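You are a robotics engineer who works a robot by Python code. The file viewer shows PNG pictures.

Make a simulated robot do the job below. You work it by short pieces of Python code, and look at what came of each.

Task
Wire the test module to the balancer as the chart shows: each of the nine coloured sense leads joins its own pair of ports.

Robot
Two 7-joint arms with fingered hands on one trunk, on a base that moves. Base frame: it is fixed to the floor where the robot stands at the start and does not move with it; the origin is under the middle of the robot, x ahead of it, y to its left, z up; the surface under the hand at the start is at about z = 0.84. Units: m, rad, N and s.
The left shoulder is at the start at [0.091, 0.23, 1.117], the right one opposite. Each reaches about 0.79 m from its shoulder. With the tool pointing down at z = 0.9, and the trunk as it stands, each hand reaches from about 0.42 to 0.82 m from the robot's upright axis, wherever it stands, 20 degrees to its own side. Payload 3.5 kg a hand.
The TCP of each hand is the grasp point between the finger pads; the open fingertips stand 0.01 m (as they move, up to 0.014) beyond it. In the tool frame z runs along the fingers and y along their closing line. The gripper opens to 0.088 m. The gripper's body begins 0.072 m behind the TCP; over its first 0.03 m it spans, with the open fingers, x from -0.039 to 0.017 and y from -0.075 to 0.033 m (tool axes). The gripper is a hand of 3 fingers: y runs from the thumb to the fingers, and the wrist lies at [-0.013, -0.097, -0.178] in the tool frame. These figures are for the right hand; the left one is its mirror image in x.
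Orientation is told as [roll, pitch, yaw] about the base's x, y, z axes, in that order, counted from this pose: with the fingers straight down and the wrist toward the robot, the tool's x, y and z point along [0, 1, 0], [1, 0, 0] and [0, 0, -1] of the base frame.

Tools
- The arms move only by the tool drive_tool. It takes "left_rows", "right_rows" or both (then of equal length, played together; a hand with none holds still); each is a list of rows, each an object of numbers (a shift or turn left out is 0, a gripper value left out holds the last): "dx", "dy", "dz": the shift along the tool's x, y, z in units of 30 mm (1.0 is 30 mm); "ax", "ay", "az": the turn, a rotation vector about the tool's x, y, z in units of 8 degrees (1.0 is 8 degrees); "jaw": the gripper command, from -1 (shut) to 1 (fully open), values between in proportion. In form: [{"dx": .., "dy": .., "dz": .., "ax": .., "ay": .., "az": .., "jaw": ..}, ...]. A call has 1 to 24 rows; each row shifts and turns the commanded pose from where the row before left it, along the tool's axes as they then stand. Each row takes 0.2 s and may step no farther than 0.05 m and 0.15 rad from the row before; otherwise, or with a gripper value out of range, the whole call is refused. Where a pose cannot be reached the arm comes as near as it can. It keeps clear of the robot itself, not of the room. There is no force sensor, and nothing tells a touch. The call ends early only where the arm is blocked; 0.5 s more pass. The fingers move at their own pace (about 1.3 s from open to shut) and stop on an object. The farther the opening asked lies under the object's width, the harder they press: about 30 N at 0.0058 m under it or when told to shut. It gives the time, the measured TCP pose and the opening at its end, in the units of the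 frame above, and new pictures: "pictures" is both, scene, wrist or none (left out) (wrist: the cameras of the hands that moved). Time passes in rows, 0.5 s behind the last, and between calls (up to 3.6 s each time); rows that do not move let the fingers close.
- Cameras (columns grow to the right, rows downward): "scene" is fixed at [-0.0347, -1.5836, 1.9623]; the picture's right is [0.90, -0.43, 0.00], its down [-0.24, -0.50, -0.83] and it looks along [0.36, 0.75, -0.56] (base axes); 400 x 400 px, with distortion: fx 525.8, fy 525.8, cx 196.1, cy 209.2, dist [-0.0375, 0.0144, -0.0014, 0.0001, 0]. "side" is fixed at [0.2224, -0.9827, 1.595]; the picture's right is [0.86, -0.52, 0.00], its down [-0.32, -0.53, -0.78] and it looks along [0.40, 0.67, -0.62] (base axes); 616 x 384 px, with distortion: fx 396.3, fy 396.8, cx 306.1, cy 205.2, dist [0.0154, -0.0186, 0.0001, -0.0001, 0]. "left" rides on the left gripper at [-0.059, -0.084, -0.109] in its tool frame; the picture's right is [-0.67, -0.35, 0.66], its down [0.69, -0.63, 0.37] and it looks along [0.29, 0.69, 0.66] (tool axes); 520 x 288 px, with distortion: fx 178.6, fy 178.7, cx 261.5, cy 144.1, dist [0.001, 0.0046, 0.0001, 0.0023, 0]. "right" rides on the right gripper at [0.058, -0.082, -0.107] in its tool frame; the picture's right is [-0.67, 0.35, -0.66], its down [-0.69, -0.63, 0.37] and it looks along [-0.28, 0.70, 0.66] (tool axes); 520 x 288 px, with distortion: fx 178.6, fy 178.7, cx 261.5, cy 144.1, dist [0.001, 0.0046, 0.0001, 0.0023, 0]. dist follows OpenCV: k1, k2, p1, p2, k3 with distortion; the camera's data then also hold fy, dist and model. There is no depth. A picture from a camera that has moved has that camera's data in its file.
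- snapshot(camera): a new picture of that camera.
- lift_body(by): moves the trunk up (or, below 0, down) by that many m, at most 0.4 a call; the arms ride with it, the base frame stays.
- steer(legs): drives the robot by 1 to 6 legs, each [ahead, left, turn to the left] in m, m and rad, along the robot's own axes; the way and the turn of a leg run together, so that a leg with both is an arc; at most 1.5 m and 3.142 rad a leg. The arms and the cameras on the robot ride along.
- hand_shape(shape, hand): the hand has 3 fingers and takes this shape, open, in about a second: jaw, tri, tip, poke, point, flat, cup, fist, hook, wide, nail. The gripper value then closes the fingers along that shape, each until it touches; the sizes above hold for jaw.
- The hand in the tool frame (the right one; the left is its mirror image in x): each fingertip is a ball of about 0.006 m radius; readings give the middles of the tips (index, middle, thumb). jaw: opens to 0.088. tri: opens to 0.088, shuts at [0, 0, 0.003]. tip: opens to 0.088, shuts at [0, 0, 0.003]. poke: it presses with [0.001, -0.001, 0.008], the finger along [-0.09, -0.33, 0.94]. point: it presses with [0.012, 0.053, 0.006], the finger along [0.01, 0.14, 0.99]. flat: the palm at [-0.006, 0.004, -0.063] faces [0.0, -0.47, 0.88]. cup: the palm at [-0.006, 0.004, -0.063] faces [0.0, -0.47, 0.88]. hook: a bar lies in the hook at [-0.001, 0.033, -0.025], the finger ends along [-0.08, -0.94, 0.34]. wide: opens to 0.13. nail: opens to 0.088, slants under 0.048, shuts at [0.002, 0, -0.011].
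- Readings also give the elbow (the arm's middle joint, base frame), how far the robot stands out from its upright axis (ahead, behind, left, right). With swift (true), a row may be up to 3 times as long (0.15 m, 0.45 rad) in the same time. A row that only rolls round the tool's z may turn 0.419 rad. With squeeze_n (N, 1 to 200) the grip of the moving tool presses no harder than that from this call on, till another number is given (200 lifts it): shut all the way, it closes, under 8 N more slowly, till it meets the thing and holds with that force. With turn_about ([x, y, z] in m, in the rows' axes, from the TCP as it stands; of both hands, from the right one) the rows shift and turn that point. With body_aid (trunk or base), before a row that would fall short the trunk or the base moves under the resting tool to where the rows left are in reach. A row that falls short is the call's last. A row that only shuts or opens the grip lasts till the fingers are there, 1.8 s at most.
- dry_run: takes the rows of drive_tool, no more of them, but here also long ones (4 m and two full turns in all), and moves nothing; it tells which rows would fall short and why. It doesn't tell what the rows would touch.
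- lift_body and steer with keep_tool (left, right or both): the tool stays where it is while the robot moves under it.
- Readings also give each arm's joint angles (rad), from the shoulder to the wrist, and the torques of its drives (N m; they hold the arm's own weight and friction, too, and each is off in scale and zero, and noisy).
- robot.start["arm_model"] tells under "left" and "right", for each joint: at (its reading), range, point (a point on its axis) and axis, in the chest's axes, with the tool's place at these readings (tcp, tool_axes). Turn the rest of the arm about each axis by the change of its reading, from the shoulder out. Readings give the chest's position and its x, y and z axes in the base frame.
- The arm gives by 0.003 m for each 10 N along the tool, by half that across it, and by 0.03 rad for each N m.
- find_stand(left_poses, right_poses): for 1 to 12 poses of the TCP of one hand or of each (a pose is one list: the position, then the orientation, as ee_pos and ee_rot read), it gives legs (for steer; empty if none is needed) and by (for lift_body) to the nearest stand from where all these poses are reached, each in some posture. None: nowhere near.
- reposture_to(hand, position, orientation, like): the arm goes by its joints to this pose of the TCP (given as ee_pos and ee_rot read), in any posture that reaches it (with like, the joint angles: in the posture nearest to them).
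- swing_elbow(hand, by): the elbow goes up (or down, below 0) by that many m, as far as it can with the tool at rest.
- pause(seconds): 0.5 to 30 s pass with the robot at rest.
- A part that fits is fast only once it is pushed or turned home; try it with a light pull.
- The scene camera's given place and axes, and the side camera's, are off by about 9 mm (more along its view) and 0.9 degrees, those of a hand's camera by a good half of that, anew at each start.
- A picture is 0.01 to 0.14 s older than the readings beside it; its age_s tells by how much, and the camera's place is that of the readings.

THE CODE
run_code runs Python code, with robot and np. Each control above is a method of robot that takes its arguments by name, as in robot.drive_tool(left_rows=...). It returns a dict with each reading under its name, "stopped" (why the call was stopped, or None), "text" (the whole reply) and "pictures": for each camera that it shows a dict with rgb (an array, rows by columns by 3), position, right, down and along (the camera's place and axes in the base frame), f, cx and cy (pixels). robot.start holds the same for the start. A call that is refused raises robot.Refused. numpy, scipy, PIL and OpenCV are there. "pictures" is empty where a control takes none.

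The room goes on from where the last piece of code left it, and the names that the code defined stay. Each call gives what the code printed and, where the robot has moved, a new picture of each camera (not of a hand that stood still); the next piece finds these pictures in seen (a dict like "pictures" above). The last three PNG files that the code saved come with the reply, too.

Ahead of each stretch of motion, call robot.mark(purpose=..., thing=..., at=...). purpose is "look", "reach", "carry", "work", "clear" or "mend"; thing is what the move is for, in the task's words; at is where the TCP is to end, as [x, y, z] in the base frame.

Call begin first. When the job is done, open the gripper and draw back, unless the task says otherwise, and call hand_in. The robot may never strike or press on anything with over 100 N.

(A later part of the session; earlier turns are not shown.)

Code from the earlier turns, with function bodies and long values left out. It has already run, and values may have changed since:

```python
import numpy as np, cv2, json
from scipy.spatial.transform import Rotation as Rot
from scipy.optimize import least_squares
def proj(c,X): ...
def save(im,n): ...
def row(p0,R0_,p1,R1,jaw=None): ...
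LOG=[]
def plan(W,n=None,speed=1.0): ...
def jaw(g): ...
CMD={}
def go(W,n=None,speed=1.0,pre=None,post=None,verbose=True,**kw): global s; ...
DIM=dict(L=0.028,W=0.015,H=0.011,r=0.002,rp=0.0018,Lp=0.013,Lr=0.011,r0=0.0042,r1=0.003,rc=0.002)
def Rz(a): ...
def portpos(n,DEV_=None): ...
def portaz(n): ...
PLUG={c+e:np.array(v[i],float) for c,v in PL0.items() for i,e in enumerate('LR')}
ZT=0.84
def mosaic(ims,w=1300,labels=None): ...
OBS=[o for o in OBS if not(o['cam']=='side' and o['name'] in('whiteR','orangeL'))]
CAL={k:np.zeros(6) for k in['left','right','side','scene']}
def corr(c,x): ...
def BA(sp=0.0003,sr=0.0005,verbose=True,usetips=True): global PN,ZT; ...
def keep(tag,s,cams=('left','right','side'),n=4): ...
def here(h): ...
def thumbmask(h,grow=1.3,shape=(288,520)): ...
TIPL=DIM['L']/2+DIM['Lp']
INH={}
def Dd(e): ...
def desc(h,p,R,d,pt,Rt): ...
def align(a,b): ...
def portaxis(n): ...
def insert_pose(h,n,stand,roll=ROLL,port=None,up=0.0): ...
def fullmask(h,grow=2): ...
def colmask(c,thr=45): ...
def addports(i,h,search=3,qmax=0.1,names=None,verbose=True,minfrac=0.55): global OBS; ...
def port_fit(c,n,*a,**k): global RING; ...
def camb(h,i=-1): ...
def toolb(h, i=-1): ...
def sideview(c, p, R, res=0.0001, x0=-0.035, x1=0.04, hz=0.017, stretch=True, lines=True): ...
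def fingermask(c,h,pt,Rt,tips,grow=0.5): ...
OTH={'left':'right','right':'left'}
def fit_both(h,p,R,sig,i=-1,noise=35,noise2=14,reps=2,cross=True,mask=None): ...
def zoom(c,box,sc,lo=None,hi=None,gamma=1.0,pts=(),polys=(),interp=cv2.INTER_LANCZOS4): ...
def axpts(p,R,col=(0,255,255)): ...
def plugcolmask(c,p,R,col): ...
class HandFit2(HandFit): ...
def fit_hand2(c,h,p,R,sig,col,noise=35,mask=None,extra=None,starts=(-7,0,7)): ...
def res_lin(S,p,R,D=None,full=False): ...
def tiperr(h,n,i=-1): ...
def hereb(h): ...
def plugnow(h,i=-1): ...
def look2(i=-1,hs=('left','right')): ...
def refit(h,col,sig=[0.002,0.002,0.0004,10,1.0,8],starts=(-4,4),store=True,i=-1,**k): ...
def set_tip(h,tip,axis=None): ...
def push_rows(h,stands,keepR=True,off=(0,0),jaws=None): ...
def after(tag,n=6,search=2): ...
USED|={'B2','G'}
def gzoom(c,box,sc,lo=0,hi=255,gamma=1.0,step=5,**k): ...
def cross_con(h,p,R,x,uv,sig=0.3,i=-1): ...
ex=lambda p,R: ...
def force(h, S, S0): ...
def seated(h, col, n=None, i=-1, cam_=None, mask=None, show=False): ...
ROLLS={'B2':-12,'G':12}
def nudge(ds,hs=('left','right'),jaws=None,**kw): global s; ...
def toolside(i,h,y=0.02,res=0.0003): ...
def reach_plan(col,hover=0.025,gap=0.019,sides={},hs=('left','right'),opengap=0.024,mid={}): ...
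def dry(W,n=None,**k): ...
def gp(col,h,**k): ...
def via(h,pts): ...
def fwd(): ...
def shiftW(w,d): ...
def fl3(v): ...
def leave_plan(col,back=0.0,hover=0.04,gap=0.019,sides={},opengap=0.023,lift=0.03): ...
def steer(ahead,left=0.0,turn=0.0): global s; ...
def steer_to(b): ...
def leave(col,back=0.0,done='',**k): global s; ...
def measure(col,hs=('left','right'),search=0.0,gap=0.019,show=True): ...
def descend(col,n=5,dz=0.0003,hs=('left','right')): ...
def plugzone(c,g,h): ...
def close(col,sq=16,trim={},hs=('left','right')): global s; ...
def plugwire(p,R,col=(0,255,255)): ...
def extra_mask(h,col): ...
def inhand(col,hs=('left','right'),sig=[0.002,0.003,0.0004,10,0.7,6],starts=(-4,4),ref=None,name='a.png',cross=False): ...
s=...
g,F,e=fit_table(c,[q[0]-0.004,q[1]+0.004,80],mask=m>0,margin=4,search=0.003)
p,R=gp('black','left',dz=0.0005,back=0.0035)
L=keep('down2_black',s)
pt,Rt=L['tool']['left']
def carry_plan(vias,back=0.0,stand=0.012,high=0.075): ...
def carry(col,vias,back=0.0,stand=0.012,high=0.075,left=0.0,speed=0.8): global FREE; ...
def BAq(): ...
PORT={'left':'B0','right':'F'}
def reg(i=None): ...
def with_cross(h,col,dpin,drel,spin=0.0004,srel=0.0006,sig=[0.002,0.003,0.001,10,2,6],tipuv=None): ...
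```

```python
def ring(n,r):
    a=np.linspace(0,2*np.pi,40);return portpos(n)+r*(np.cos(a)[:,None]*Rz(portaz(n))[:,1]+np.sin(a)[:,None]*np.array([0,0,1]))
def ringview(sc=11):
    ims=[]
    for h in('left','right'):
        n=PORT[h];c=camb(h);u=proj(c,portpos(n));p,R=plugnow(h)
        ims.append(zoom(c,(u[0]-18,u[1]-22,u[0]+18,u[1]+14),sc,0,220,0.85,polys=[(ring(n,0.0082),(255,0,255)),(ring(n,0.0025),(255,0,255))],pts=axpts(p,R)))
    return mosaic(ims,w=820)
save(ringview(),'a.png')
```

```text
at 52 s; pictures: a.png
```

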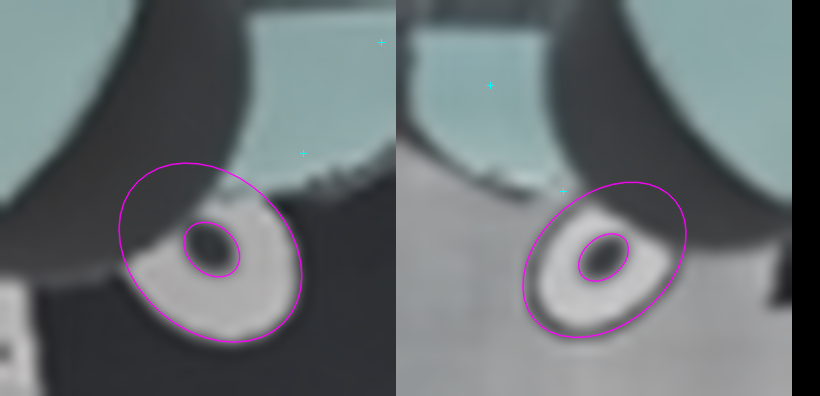

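```python
def plugshift(h,i0,i1):
    # how far the plug's tail has moved in the picture between two views (px), by its outline against the first fit
    return None
def enter(col,hs=('left','right'),near=0.0028,depth=0.0035,keepR=False,refit_=True):
    global s,FREE
    robot.mark(purpose='work',thing='%s sense lead plugs into %s'%(col,' and '.join(PORT[h] for h in hs)),at=fl3(insert_pose(hs[0],PORT[hs[0]],-0.014)[0]))
    e={h:tiperr(h,PORT[h]) for h in hs}
    if min(e[h][0] for h in hs)<-near-0.002:
        s=robot.drive_tool(**{h+'_rows':push_rows(h,list(np.linspace(-e[h][0],near,4)[1:]),keepR=keepR) for h in hs});FREE=s
        after('near_'+col,n=8)
        if refit_:
            for h in hs:
                old=INH[h];t0=old[0]+old[1][:,0]*TIPL;p,R,d=refit(h,col,sig=[0.001,0.001,0.0002,5,0.3,1.5],starts=(0,),mask=thumbmask(h)|extra_mask(h,col));t1=INH[h][0]+INH[h][1][:,0]*TIPL
                if np.linalg.norm(t1-t0)>0.0016: print('plug moved in',h,(t1-t0)*1000);save(look2(),'a.png');return
                INH[h]=((old[0]+INH[h][0])/2,Rot.from_matrix(np.array([old[1],INH[h][1]])).mean().as_matrix())
    e={h:tiperr(h,PORT[h]) for h in hs}
    s=robot.drive_tool(**{h+'_rows':push_rows(h,[max(min(-e[h][0]-0.0007,0.002),0.0008),0.0003,-0.0015,-depth]) for h in hs})
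    USED.update(PORT[h] for h in hs);after('in_'+col)
    for h in hs: print(h,'force',force(h,s,FREE).round(1),s[h+'_fingertips'])
    save(look2(hs=hs),'a.png')
enter('black')
```

```text
left B0 tip along/left/up mm [-12.77  -0.05  -2.13] axis yaw/pitch deg [-0.1 -0.8]
right F tip along/left/up mm [-8.2   0.89 -0.14] axis yaw/pitch deg [-1.1  0.3]
25 near_black left fused [0.8613 0.1743 0.8937] err mm [-0.1  1.6  0.6] mrad [ 3.  4. -1.]
25 near_black right fused [ 0.842  -0.179   0.8858] err mm [-0.8 -0.6 -0.6] mrad [-1. -2.  4.]
ports seen [('l', 'B5'), ('l', 'B6'), ('l', 'B7'), ('r', 'B3'), ('r', 'B4'), ('r', 'B5'), ('r', 'A'), ('r', 'B')]
left B0 tip along/left/up mm [-3.17  1.52  0.52] axis yaw/pitch deg [-0.1 -0.3]
right F tip along/left/up mm [-3.23 -0.53 -0.64] axis yaw/pitch deg [0.2 0.1]
left x [-0.3  -0.47 -0.01 -0.8   0.04  1.07  0.  ] tipsd [0.39 0.7  0.24] rms 2.2 in tool [ 0.8 -1.2  5.3] [ 0.961 -0.029  0.275] tip [27.1 -2.  12.8]
right x [ 0.01 -0.   -0.   -0.13 -0.   -0.06 -0.2 ] tipsd [0.36 0.77 0.24] rms 2.5 in tool [-3.8 -1.8  5.3] [-0.966 -0.044  0.253] tip [-30.2  -3.   12.2]
left B0 tip along/left/up mm [-3.33  1.54  0.5 ] axis yaw/pitch deg [ 0.5 -0.3]
right F tip along/left/up mm [-3.22 -0.55 -0.64] axis yaw/pitch deg [0.1 0.1]
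26 in_black left fused [0.8675 0.1714 0.8932] err mm [-0.4 -1.  -0. ] mrad [ 1.  1. -1.]
26 in_black right fused [ 0.848  -0.1797  0.8852] err mm [-1.1 -0.6 -1.2] mrad [1. 2. 1.]
ports seen [('l', 'B5'), ('l', 'B6'), ('l', 'B7'), ('r', 'B4'), ('r', 'B5'), ('r', 'B6'), ('r', 'B')]
left B0 tip along/left/up mm [ 3.27 -1.06  0.17] axis yaw/pitch deg [ 0.4 -0.4]
right F tip along/left/up mm [ 3.02 -0.02 -1.17] axis yaw/pitch deg [0.2 0. ]
left force [ 2.2 -0.3 -0.4] [[-0.0068, 0.0104, 0.0041], [0.0095, 0.0096, 0.0029], [-0.0021, -0.0099, 0.003]]
right force [ 2.  -0.2  0.8] [[0.0041, 0.0099, 0.0025], [-0.01, 0.0098, 0.0018], [-0.0004, -0.0109, 0.0015]]
at 54 s; pictures: scene, right, left, side, a.png
```

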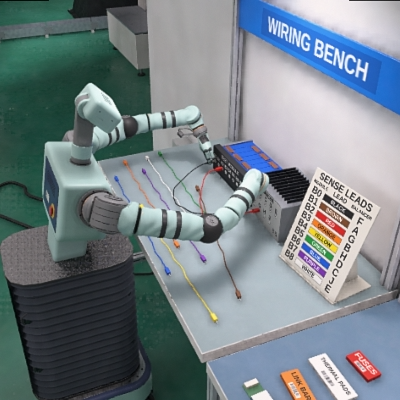

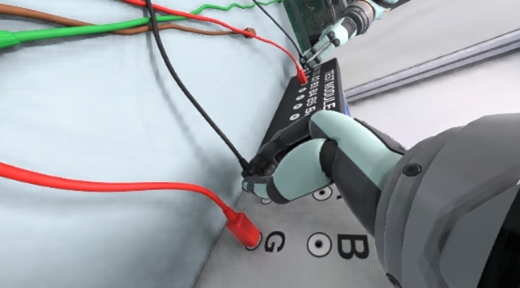

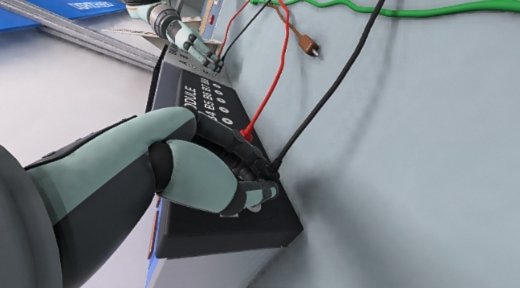

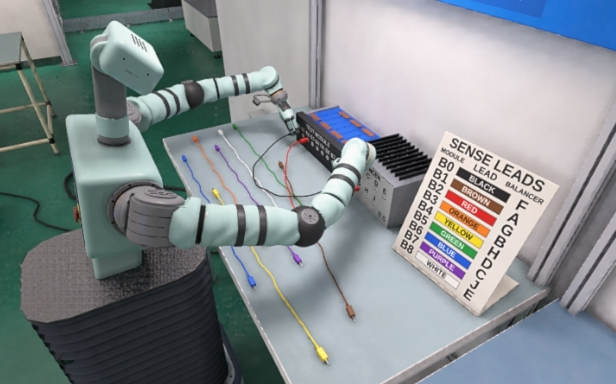

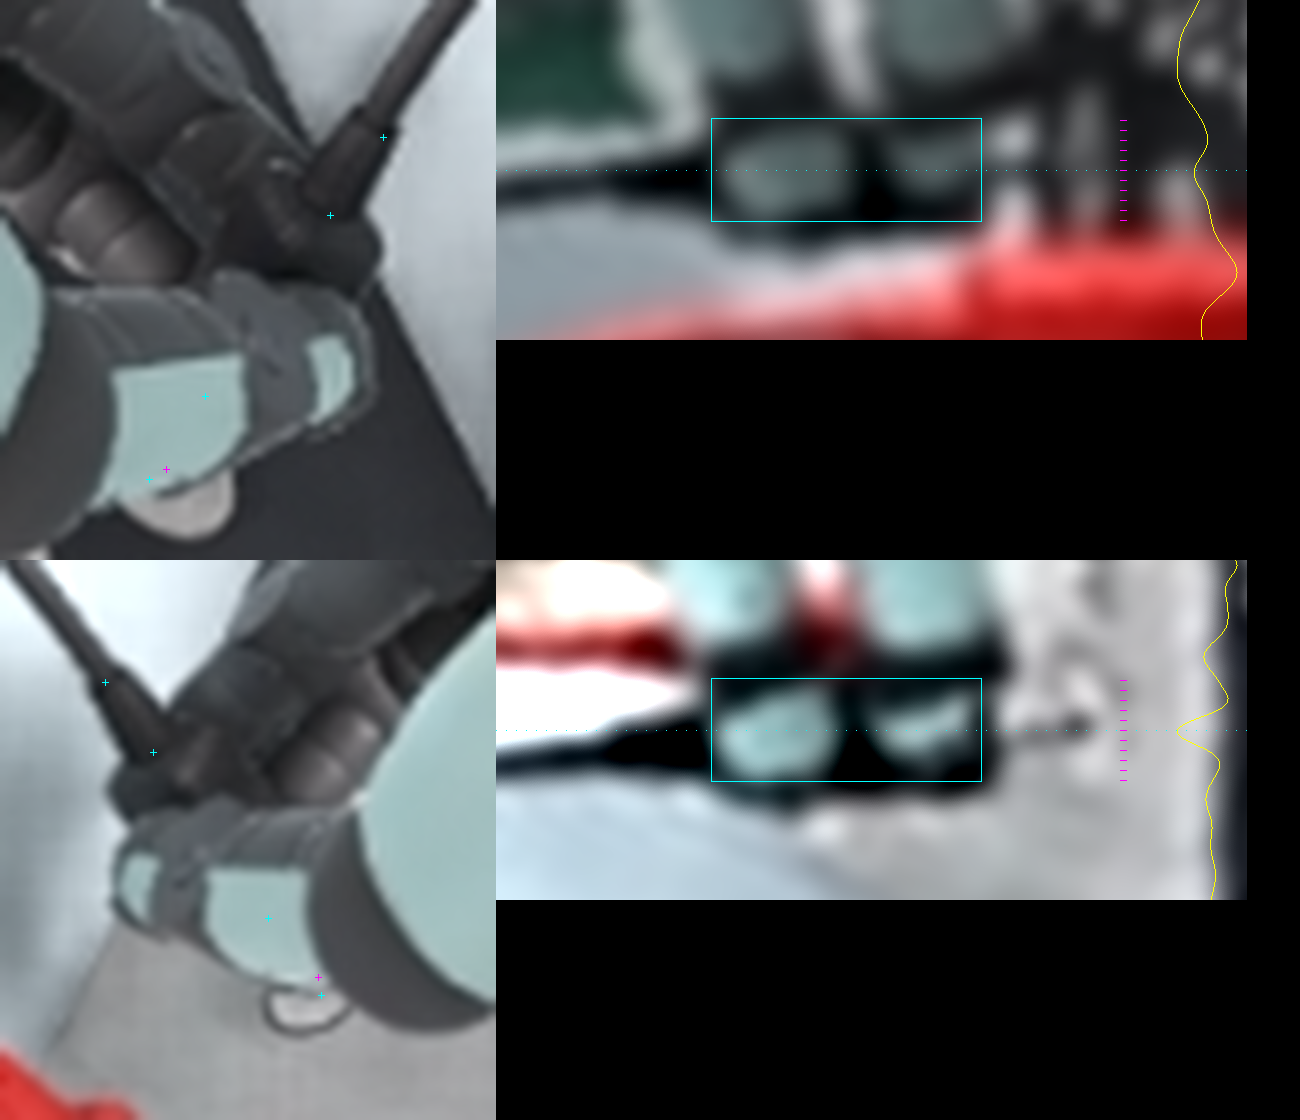

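```python
keepI=dict(INH);ims=[]
for h in PORT:
    p,R,d=refit(h,'black',sig=[0.003,0.003,0.0004,10,1.5,6],starts=(-3,3));tiperr(h,PORT[h]);ims.append(zoom(camb(h),(236,146,294,212) if h=='left' else (228,146,286,212),7,0,170,0.7,pts=axpts(p,R),polys=plugwire(p,R)))
ims.append(zoom(camb('left',-2),(236,146,294,212),7,0,170,0.7))
save(mosaic(ims),'a.png');print(LOG[-2]['s']['left_joint torques'],s['left_joint torques'],LOG[-2]['s']['left_fingertips'])
```

```text
left x [-1.17 -0.67 -0.03 -2.17  0.23  2.86 -0.07] tipsd [0.58 1.35 0.79] rms 2.5 in tool [-0.2 -0.8  5. ] [ 0.957 -0.07   0.281] tip [26.  -2.7 12.7]
left B0 tip along/left/up mm [ 2.06 -0.4  -0.07] axis yaw/pitch deg [ 3.2 -0.9]
right x [-0.66 -0.   -0.01  1.14  0.06 -1.49 -0.12] tipsd [0.55 1.19 0.75] rms 2.5 in tool [-3.1 -1.7  5.1] [-0.965 -0.07   0.253] tip [-29.6  -3.6  12.1]
right F tip along/left/up mm [ 2.35 -0.73 -1.24] axis yaw/pitch deg [-1.3 -0.1]
[13.59, 7.02, 6.64, 0.06, 0.36, 0.12, 0.22] [14.45, 7.94, 6.45, 0.43, 0.27, 0.47, 0.2] [[-0.0068, 0.0104, 0.0041], [0.01, 0.0101, 0.003], [-0.0004, -0.0103, 0.0033]]
at 54 s; pictures: a.png
```

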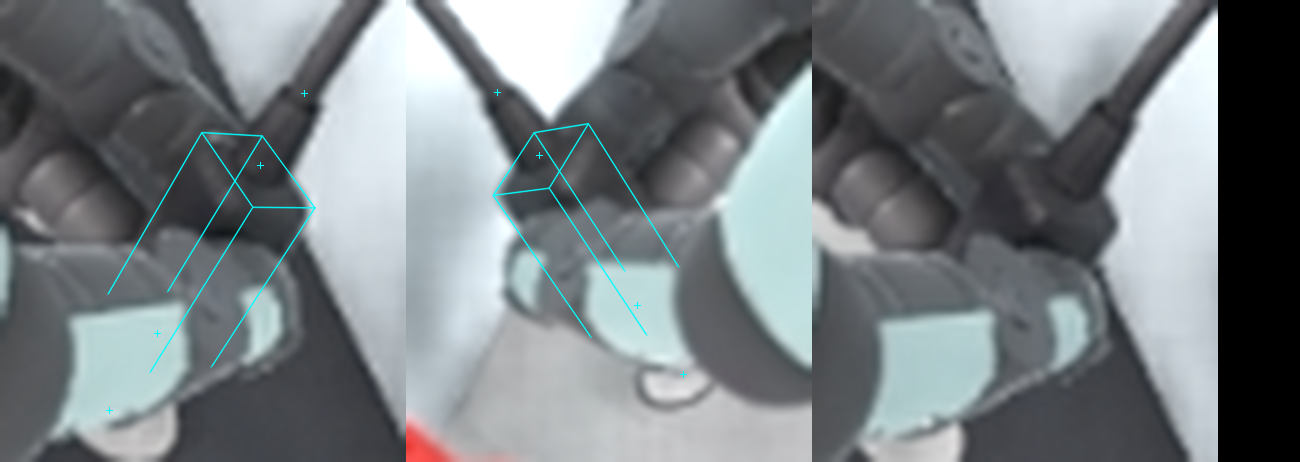

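```python
INH.update(keepI)
def home(col,hs=('left','right'),depth=0.018,off={},**kw):
    global s
    s=robot.drive_tool(**{h+'_rows':push_rows(h,[-0.006,-0.0095,-0.013,-0.016,-depth],off=off.get(h,(0,0))) for h in hs},**kw);after('home_'+col)
    return status(col,hs)
def status(col,hs=('left','right')):
    out={}
    for h in hs:
        ROLLS.setdefault(PORT[h],-10 if h=='left' else 8);F=force(h,s,FREE);print(h,'force',F.round(1),s[h+'_fingertips']);out[h]=(seated(h,col,mask=thumbmask(h)|extra_mask(h,col)),F[0])
    return out
r=home('black');save(look2(),'a.png')
```

```text
27 home_black left fused [0.8792 0.1717 0.8946] err mm [-3.2  0.   1.4] mrad [-0.  0. -1.]
27 home_black right fused [ 0.8588 -0.1806  0.8886] err mm [-4.6  0.   2.2] mrad [-4.  3.  2.]
ports seen [('l', 'B4'), ('l', 'B5'), ('l', 'B6'), ('r', 'B4'), ('r', 'B5'), ('r', 'B6'), ('r', 'B7'), ('r', 'B')]
left B0 tip along/left/up mm [14.73 -0.12  1.16] axis yaw/pitch deg [ 0.3 -0.4]
right F tip along/left/up mm [13.31  0.2   2.06] axis yaw/pitch deg [ 0.3 -0.1]
left force [ 8.7 -2.  -1.6] [[-0.0079, 0.0102, 0.0038], [0.0095, 0.0096, 0.0029], [-0.0022, -0.0107, 0.0025]]
B0 gap mm -3.26 [-0.   0.   8.9  0.3  0.1] roll -1 rms 2.6
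right force [16.7  0.4  1.2] [[0.0056, 0.0099, 0.004], [-0.0093, 0.0088, 0.0022], [0.0037, -0.01, 0.0019]]
F gap mm 0.79 [ 0.2  0.1 -0.3  1.1 -1.1] roll 8 rms 3.6
at 56 s; pictures: scene, right, left, side, a.png
```

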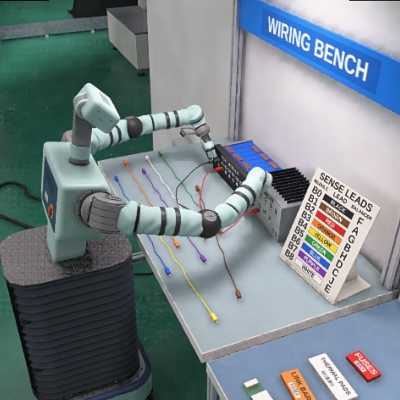

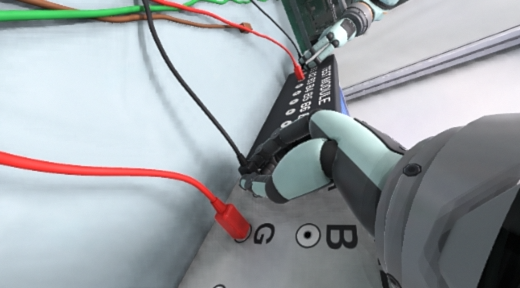

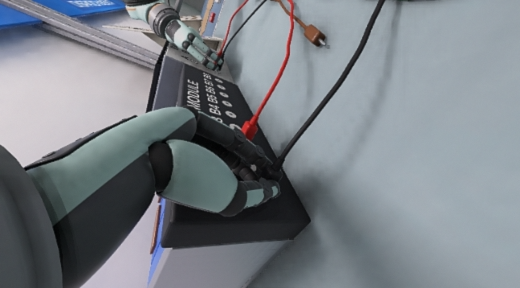

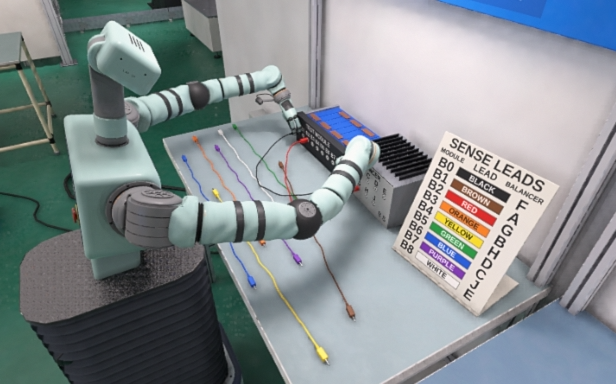

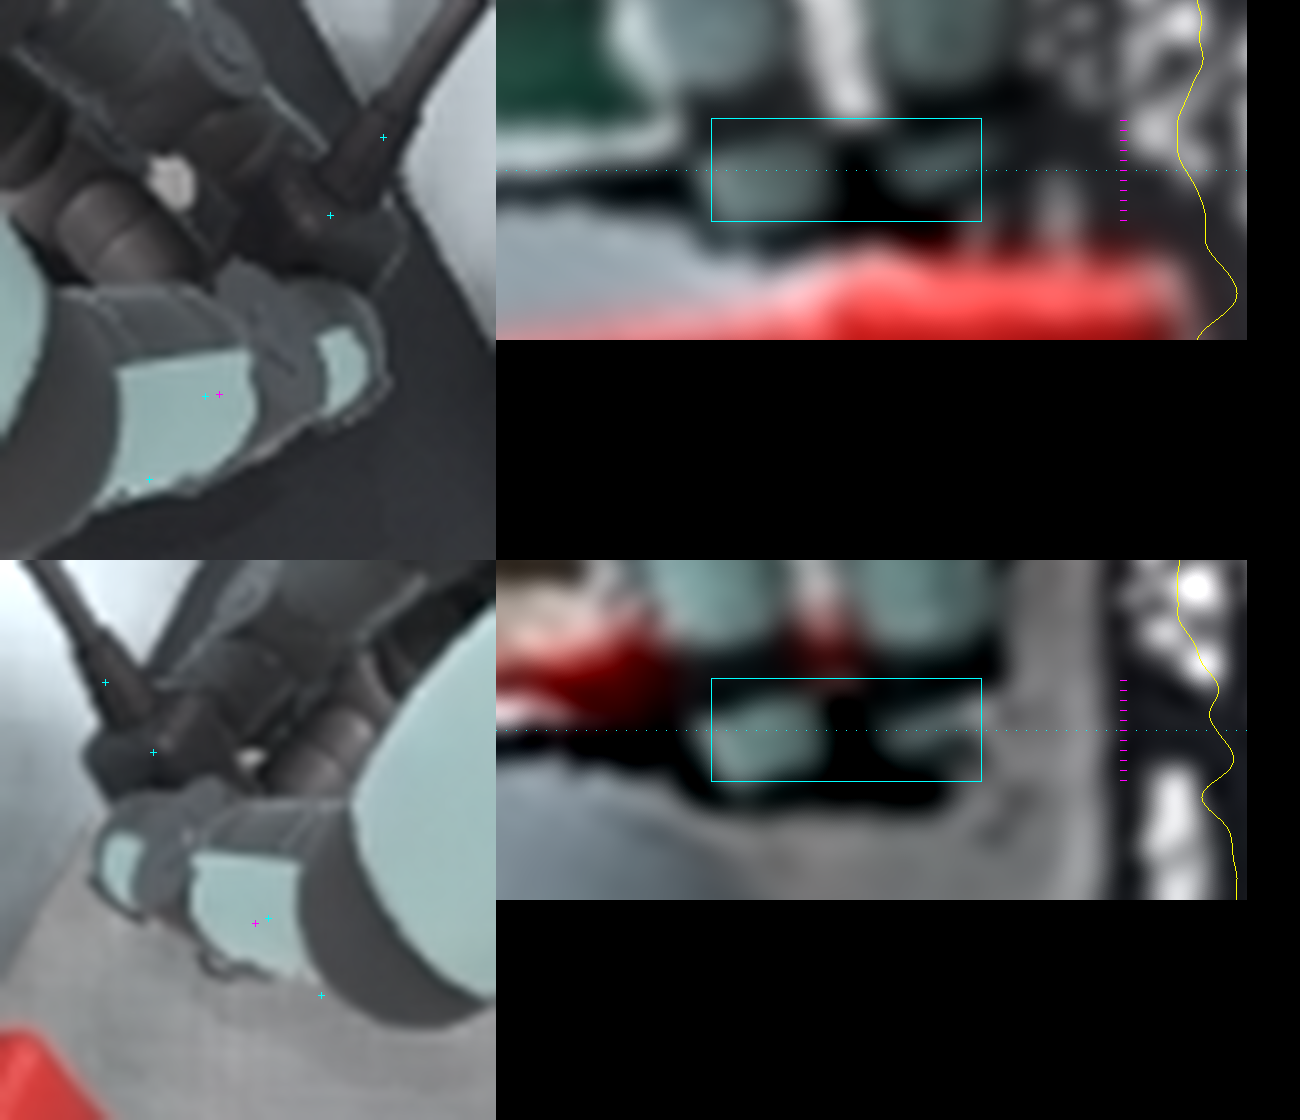

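```python
def seatpose(n,gap=0.0):
    R=Rz(portaz(n))@Rot.from_euler('x',ROLLS.get(n,0),degrees=True).as_matrix();return portpos(n)-R[:,0]*(DIM['L']/2+gap),R
def seatview(hs=('left','right'),sc=9,hi=150,i=-1):
    ims=[]
    for h in hs:
        p,R=seatpose(PORT[h]);a=np.linspace(0,2*np.pi,30);tail=p-R[:,0]*(DIM['L']/2+DIM['Lr'])+DIM['r1']*(np.cos(a)[:,None]*R[:,1]+np.sin(a)[:,None]*R[:,2])
        ims.append(zoom(camb(h,i),(250,146,294,196) if h=='left' else (228,146,272,196),sc,0,hi,0.7,polys=plugwire(p,R)+[(tail,(255,0,255))]))
        ims.append(sideview(camb(OTH[h],i),p,R,res=0.00013,x1=0.025,hz=0.015)[:,:-70])
    return mosaic(ims,w=800)
ROLLS['B0']=-12;save(seatview(),'a.png')
```

```text
at 56 s; pictures: a.png
```

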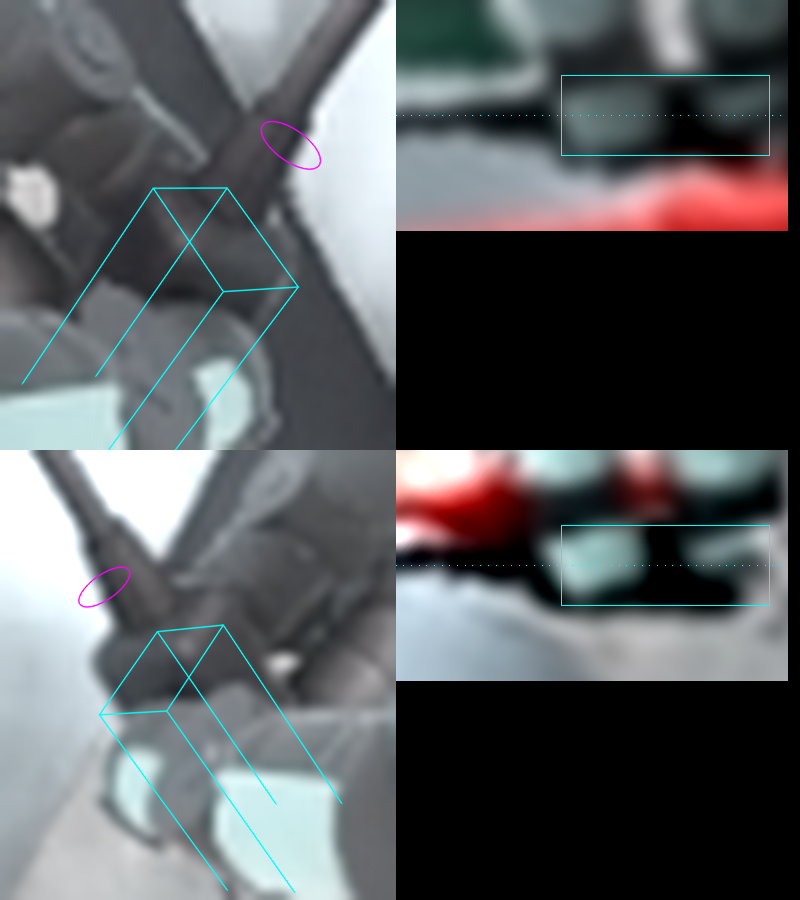

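```python
nudge({'left':[-0.0025,-0.0015,0,0],'right':[-0.004,-0.003,0,0]},squeeze_n=200)
after('firm_black')
for h in PORT: print(h,'force',force(h,s,FREE).round(1),s[h+'_fingertips'],s[h+'_finger_gap'])
save(seatview(),'a.png')
```

```text
28 firm_black left fused [0.8786 0.1722 0.8939] err mm [0.2 0.4 0.6] mrad [ 0. -1. -1.]
28 firm_black right fused [ 0.8565 -0.1812  0.8879] err mm [ 0.  -1.3  1.5] mrad [-4. -0. -2.]
ports seen [('l', 'B4'), ('l', 'B5'), ('l', 'B6'), ('r', 'B4'), ('r', 'B5'), ('r', 'B6'), ('r', 'B')]
left B0 tip along/left/up mm [14.31  0.54  0.29] axis yaw/pitch deg [ 0.4 -0.3]
right F tip along/left/up mm [11.61 -1.08  1.47] axis yaw/pitch deg [-0.   0.1]
left force [ 5.4 -1.9 -1.1] [[-0.0054, 0.0101, 0.004], [0.0099, 0.0098, 0.0033], [-0.0015, -0.0093, 0.0017]] 0.0049
right force [ 0.2  2.6 -0.1] [[0.005, 0.0096, 0.0024], [-0.0074, 0.0091, 0.0028], [0.001, -0.0099, 0.0023]] 0.008
at 57 s; pictures: scene, side, a.png
```

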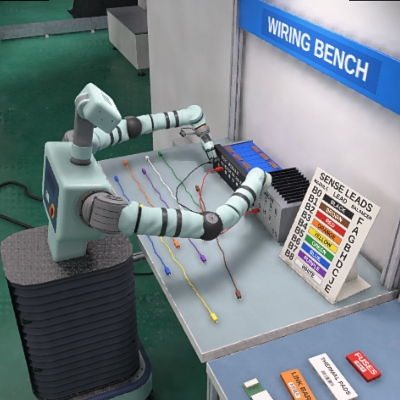

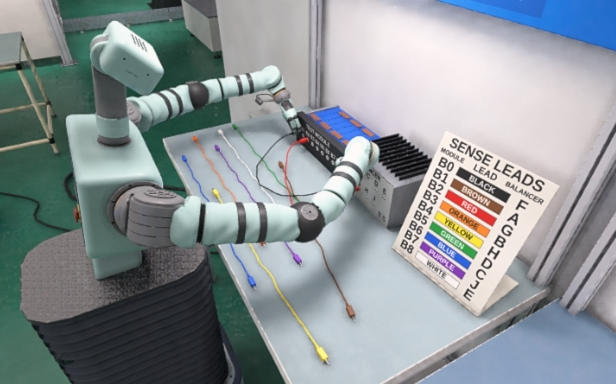

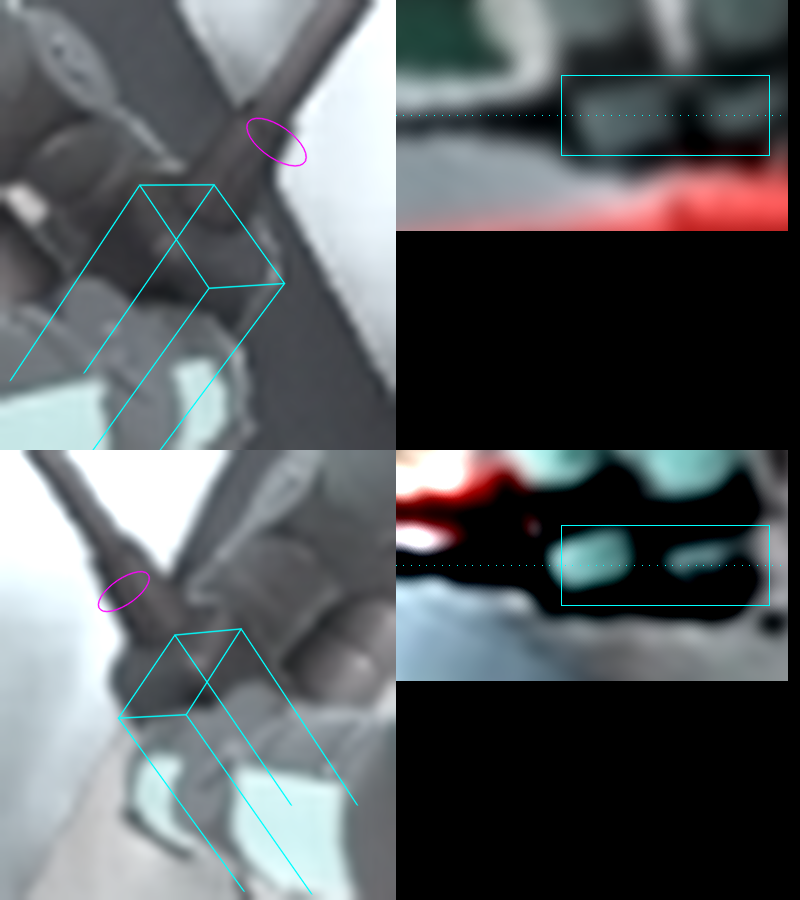

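```python
robot.mark(purpose='mend',thing='black sense lead plugs, grip for pressing home',at=fl3(toolb('left')[0]-portaxis('B0')*0.004))
p,R=toolb('left');ax=portaxis('B0');q=p-ax*0.0042+Rz(portaz('B0'))@[0,-0.0003,-0.0003]
pr,Rr=toolb('right');qr=pr+Rz(portaz('F'))@[0,0.001,-0.0014];jo=jaw(0.017)
s=robot.drive_tool(left_rows=[dict(jaw=jo),row(p,R,q,R,jo),dict(jaw=jo),dict(jaw=-1)],right_rows=[dict(jaw=-1),row(pr,Rr,qr,Rr,-1),dict(jaw=-1),dict(jaw=-1)])
CMD['left']=(q,R,-1);CMD['right']=(qr,Rr,-1);after('regrip_black')
for h in PORT: print(h,'force',force(h,s,FREE).round(1),s[h+'_fingertips'],s[h+'_finger_gap'])
save(seatview(),'a.png')
```

```text
29 regrip_black left fused [0.877  0.1725 0.892 ] err mm [ 2.5  0.2 -1.2] mrad [-0. -0.  2.]
29 regrip_black right fused [ 0.8564 -0.1804  0.8864] err mm [-0.7 -0.4 -0. ] mrad [1. 1. 1.]
ports seen [('l', 'B4'), ('l', 'B5'), ('l', 'B6'), ('r', 'B4'), ('r', 'B5'), ('r', 'B6'), ('r', 'B')]
left B0 tip along/left/up mm [12.22  0.27 -0.73] axis yaw/pitch deg [ 0.5 -0.3]
right F tip along/left/up mm [11.01 -0.4   0.29] axis yaw/pitch deg [0.  0.1]
left force [-2.7 -1.6 -0.3] [[-0.004, 0.0073, 0.004], [0.006, 0.0081, 0.0026], [-0.0002, -0.0102, 0.0018]] 0.0046
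right force [ 4.6  3.3 -0.2] [[0.0038, 0.0096, 0.0029], [-0.0097, 0.0088, 0.0034], [0.0003, -0.0098, 0.002]] 0.0076
at 59 s; pictures: scene, side, a.png
```

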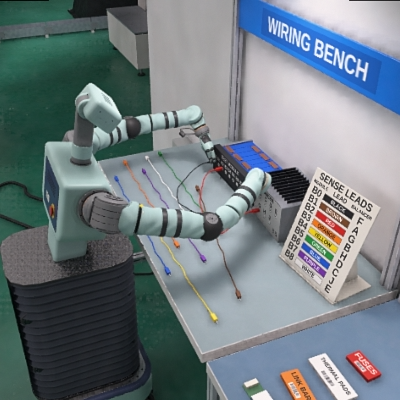

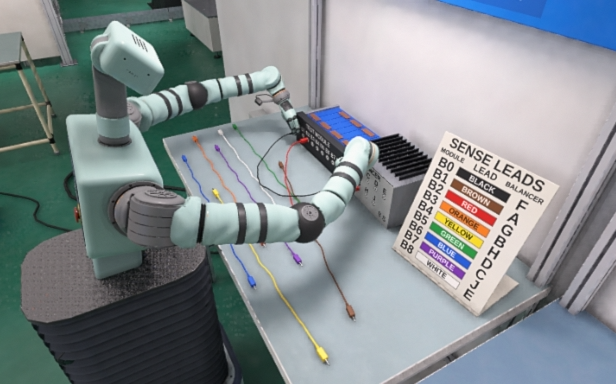

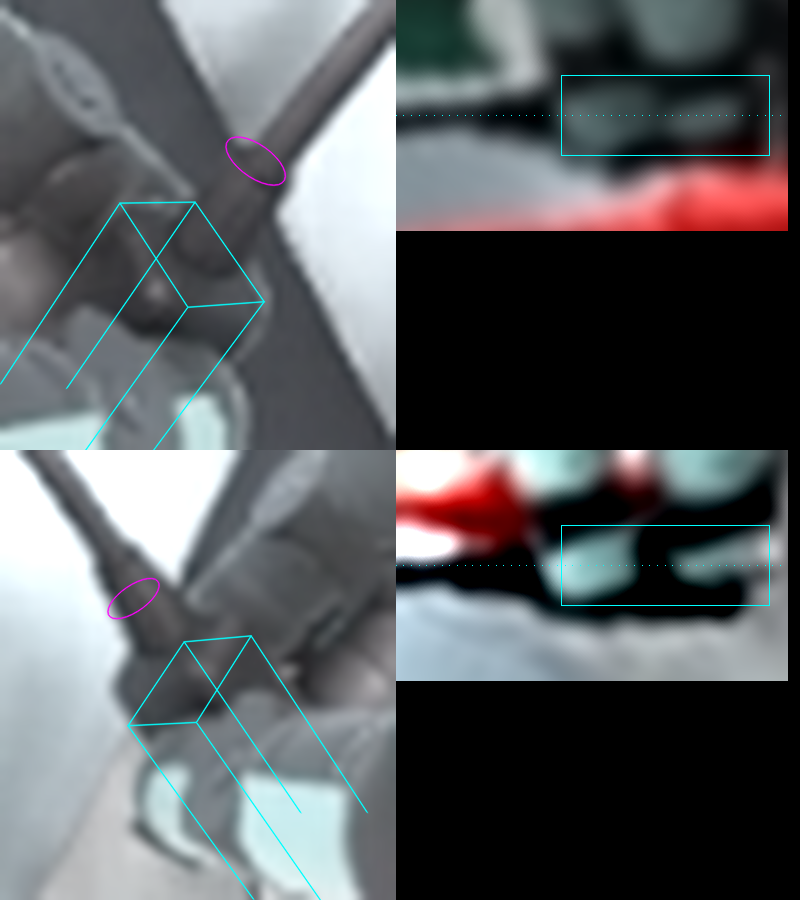

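```python
robot.mark(purpose='work',thing='black sense lead plugs, press home and pull-check',at=fl3(toolb('right')[0]+portaxis('F')*0.004))
nudge({'left':[0.002,0.002,0.0015],'right':[0.003,0.003,0.002]});after('home2_black')
for h in PORT: print(h,'force',force(h,s,FREE).round(1),s[h+'_fingertips'],s[h+'_finger_gap'])
save(seatview(),'a.png')
```

```text
30 home2_black left fused [0.8781 0.1715 0.8943] err mm [-1.8 -0.6  1.1] mrad [0. 1. 1.]
30 home2_black right fused [ 0.8609 -0.1802  0.8867] err mm [-4.2  0.6  0.3] mrad [1. 2. 3.]
ports seen [('l', 'B4'), ('l', 'B5'), ('l', 'B6'), ('r', 'B4'), ('r', 'B5'), ('r', 'B6'), ('r', 'B7'), ('r', 'B')]
left B0 tip along/left/up mm [13.49 -0.36  0.82] axis yaw/pitch deg [ 0.4 -0.3]
right F tip along/left/up mm [15.82 -0.21  0.45] axis yaw/pitch deg [ 0.1 -0. ]
left force [ 4.5 -1.5  0.9] [[-0.004, 0.0073, 0.004], [0.006, 0.0081, 0.0026], [-0.0021, -0.0117, 0.0019]] 0.0041
right force [11.3  2.9  0.5] [[0.0038, 0.0096, 0.0029], [-0.0097, 0.0088, 0.0034], [0.0003, -0.0098, 0.002]] 0.0075
at 60 s; pictures: scene, right, side, a.png
```

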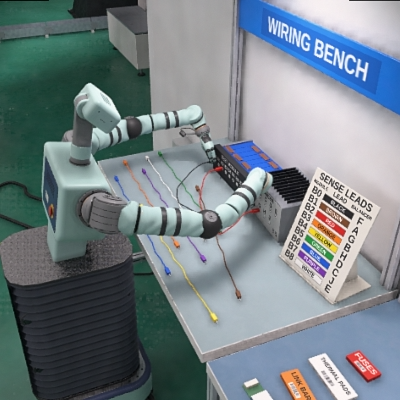

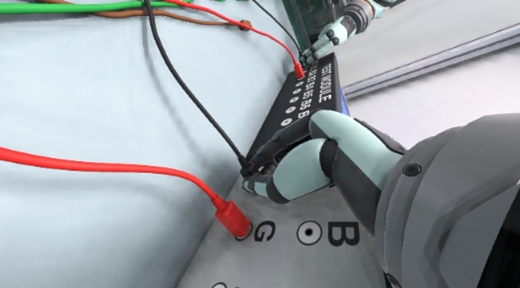

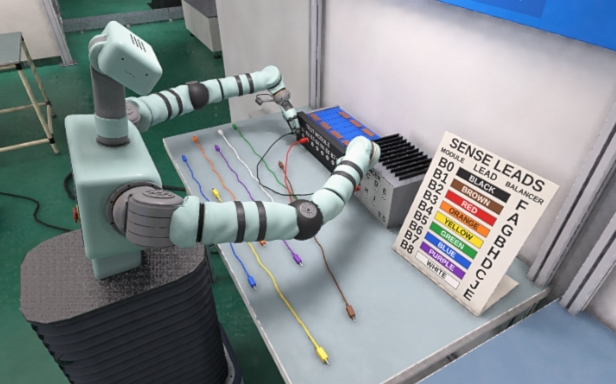

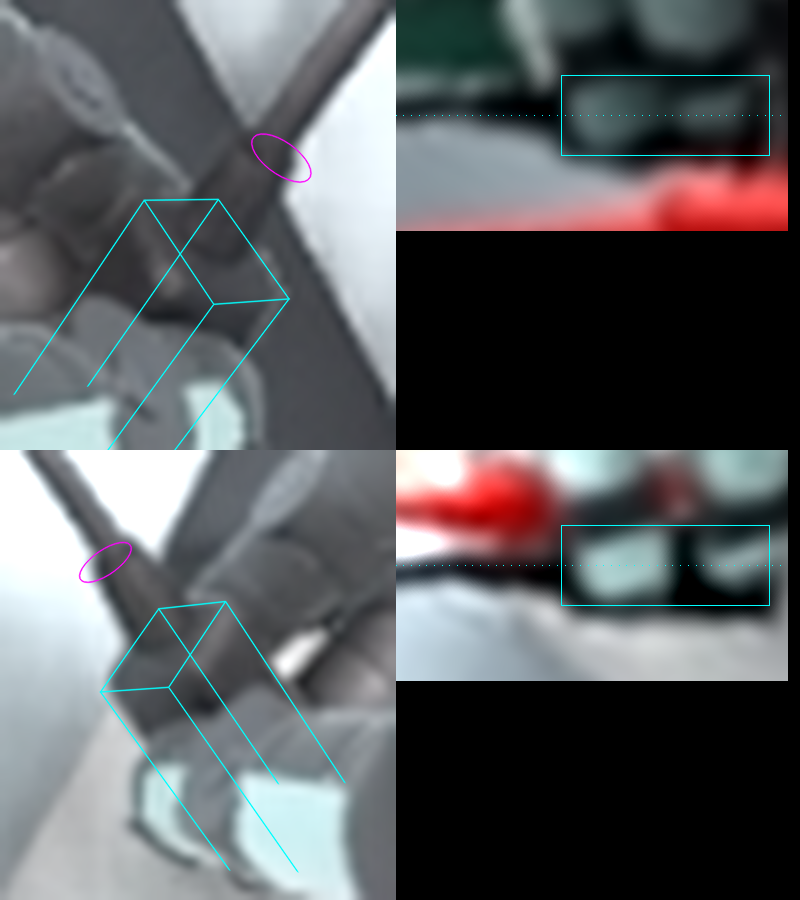

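```python
def pull(col,d,hs=('left','right')):
    nudge({h:[-d[h]*0.55,-d[h]*0.45] for h in hs},hs=hs);after('pull_'+col)
    for h in hs: print(h,'force',force(h,s,FREE).round(1),'lag mm %.1f'%((toolb(h)[0]-CMD[h][0])@portaxis(PORT[h])*1000))
    save(seatview(hs),'a.png')
pull('black',{'left':0.0055,'right':0.008})
```

```text
31 pull_black left fused [0.8768 0.1718 0.8924] err mm [ 2.3 -0.5 -0.8] mrad [0. 0. 2.]
31 pull_black right fused [ 0.8589 -0.181   0.8864] err mm [ 1.8 -1.  -0. ] mrad [ 2. -1. -2.]
ports seen [('l', 'B4'), ('l', 'B5'), ('l', 'B6'), ('r', 'B4'), ('r', 'B5'), ('r', 'B6'), ('r', 'B7'), ('r', 'B')]
left B0 tip along/left/up mm [12.48 -0.02 -0.89] axis yaw/pitch deg [ 0.5 -0.3]
right F tip along/left/up mm [13.63 -0.86 -0.43] axis yaw/pitch deg [-0.1  0.2]
left force [-2.  -1.  -1.6] lag mm 2.4
right force [-2.3  5.5 -5.8] lag mm 2.0
at 61 s; pictures: scene, side, a.png
```

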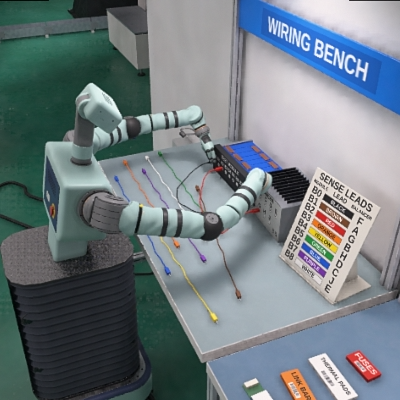

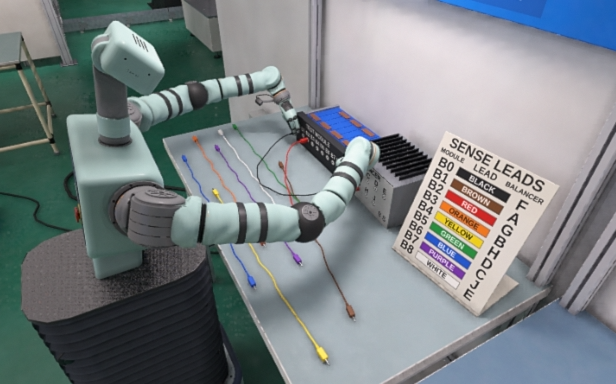

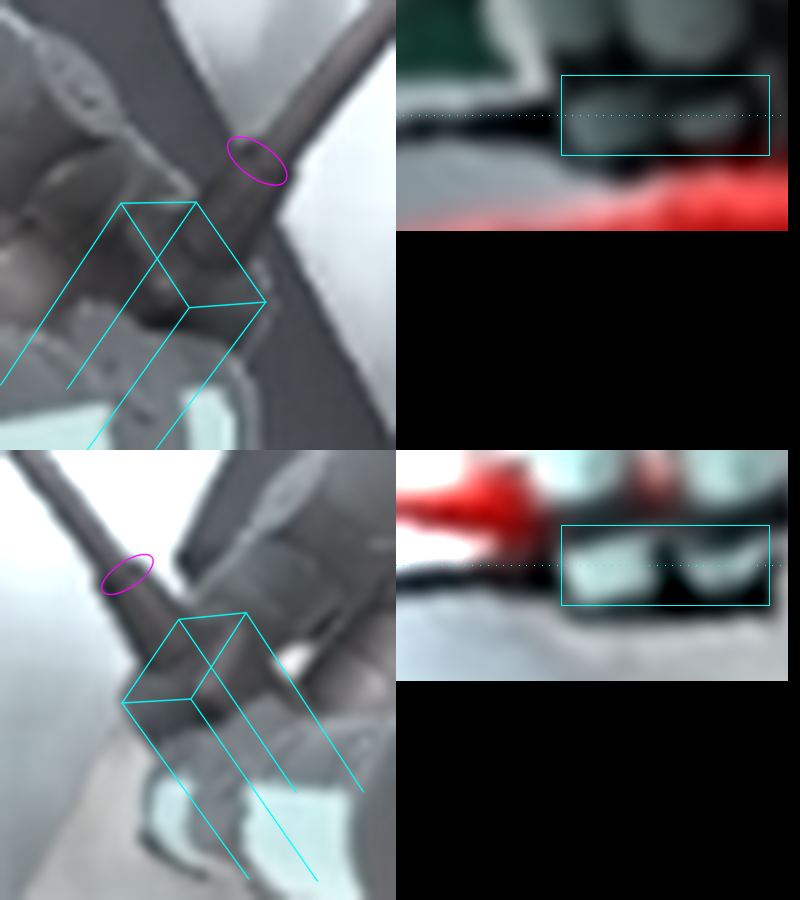

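```python
BACK=0.005;SIDES={}
L=leave('yellow',0.145,'black',gap=0.021)
if L: measure('yellow',gap=0.021)
```

```text
stopped None
base [ 0.0495 -0.0838 -0.047 ] stopped None
32 hover_yellow left fused [0.5018 0.0229 0.8926] err mm [-5.6  2.2  0.5] mrad [-5. -4.  5.]
32 hover_yellow right fused [ 0.4839 -0.6119  0.8932] err mm [-2.9  0.8  0.9] mrad [5. 3. 8.]
yellowL [ 0.501   0.0278 87.9405] was [ 0.5011  0.0277 88.0925] rms 5.7
yellowR [  0.4838  -0.6161 -90.5045] was [  0.4828  -0.6157 -90.9426] rms 6.1
at 69 s; pictures: scene, right, left, side, a.png
```

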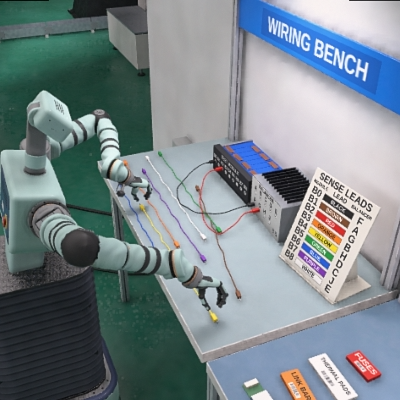

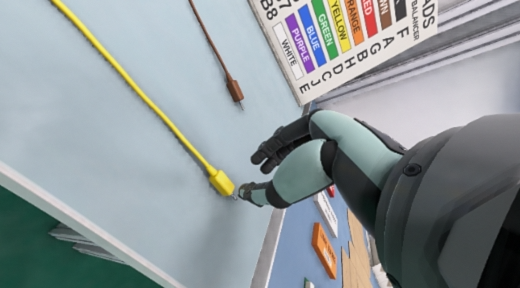

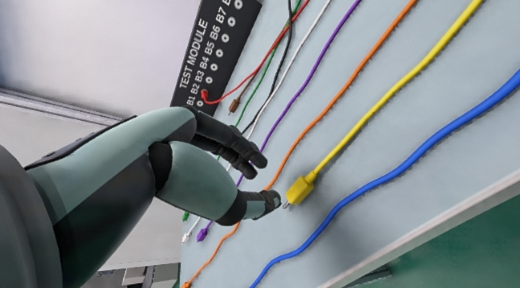

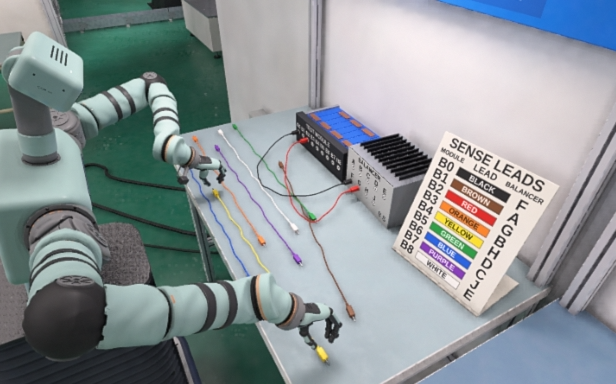

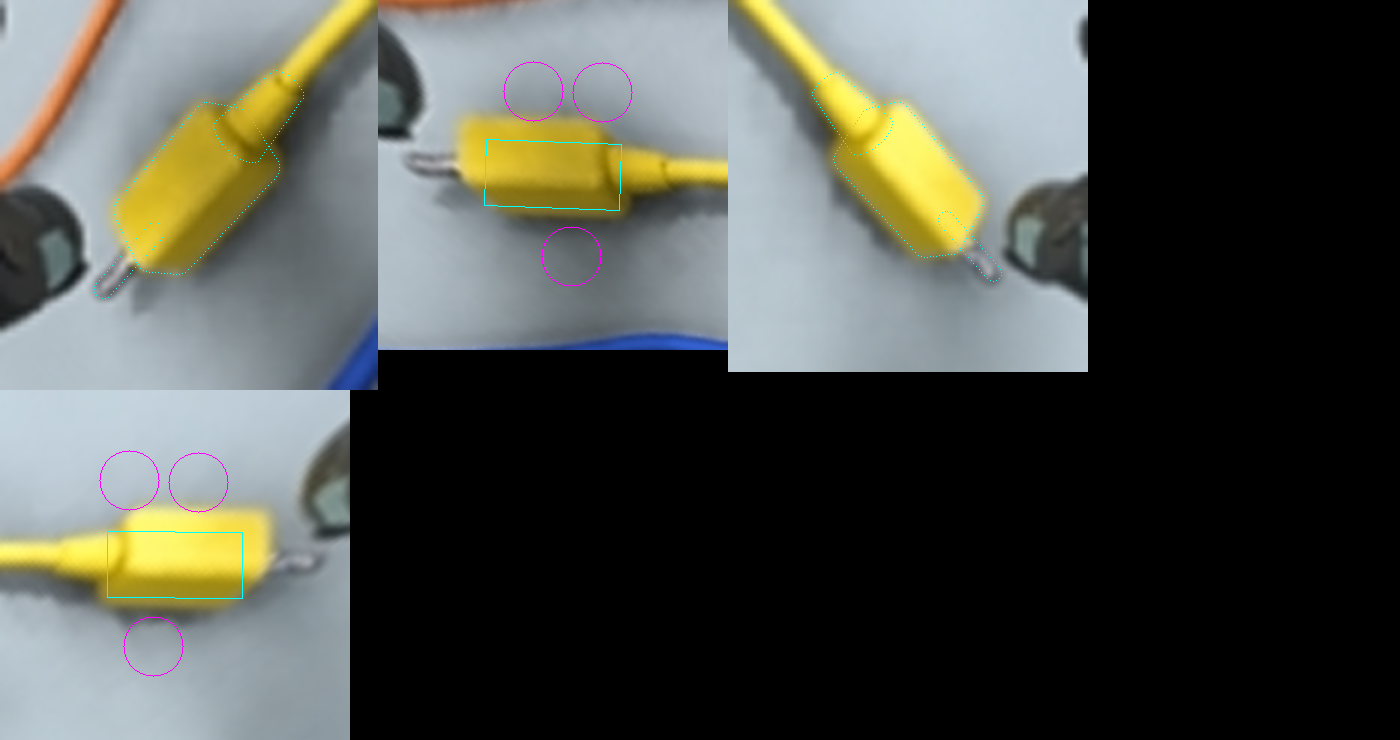

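```python
def grab(col,hs=('left','right'),dz=0.0,sq=16):
    descend(col,dz=dz,hs=hs);trim={}
    for h in hs:
        p,R=gp(col,h,dz=dz-0.0002);pt,Rt=LOG[-1]['tool'][h];trim[h]=(p-pt)*0.65
        if np.linalg.norm(p-pt)>0.004: print('off',h,p-pt);return
    close(col,trim=trim,hs=hs,sq=sq)
grab('yellow')
```

```text
33 down_yellow left fused [0.501  0.0217 0.8523] err mm [ 0.1 -1.1  0.2] mrad [-5. -4.  4.]
33 down_yellow right fused [ 0.4835 -0.611   0.8528] err mm [-0.4  0.1  0.5] mrad [ 5.  3. -4.]
left tips above bench [1.1 3.9 0.7] gap 0.0218 plug [ 0.5018  0.0278 85.9982] TCP in plug frame mm [-6.1 -0.2  9.8] F [-2.  1.  2.]
right tips above bench [0.3 3.1 0.9] gap 0.0199 plug [  0.4831  -0.6151 -90.0951] TCP in plug frame mm [-5.1 -0.4 10.3] F [-3.  1.  3.]
34 shut_yellow left fused [0.5015 0.0221 0.8522] err mm [ 0.6 -0.3  0.1] mrad [-1. -1.  0.]
34 shut_yellow right fused [ 0.4831 -0.6113  0.8524] err mm [-0.6 -0.2  0.1] mrad [-1. -0.  1.]
left gap 0.0105 [[-0.0039, 0.0103, 0.0029], [0.0089, 0.0096, 0.003], [-0.0003, -0.0103, 0.0016]]
left x [-0.7   0.16 -0.07  1.48 -0.07 -0.55  0.22] tipsd [0.44 0.67 0.35] rms 3.4 in tool [ 3.8 -0.7  5.3] [0.967 0.014 0.253] tip [30.3 -0.4 12.2]
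right gap 0.0056 [[0.006, 0.0087, 0.0039], [-0.0091, 0.0102, 0.0034], [-0.0003, -0.0112, 0.0036]]
right x [ 0.12 -0.1   0.   -0.71 -0.04  1.9  -0.02] tipsd [0.36 0.62 0.36] rms 4.4 in tool [-3.7 -1.4  5.3] [-0.966  0.037  0.256] tip [-30.1  -0.3  12.3]
at 72 s; pictures: scene, right, left, side, a.png
```

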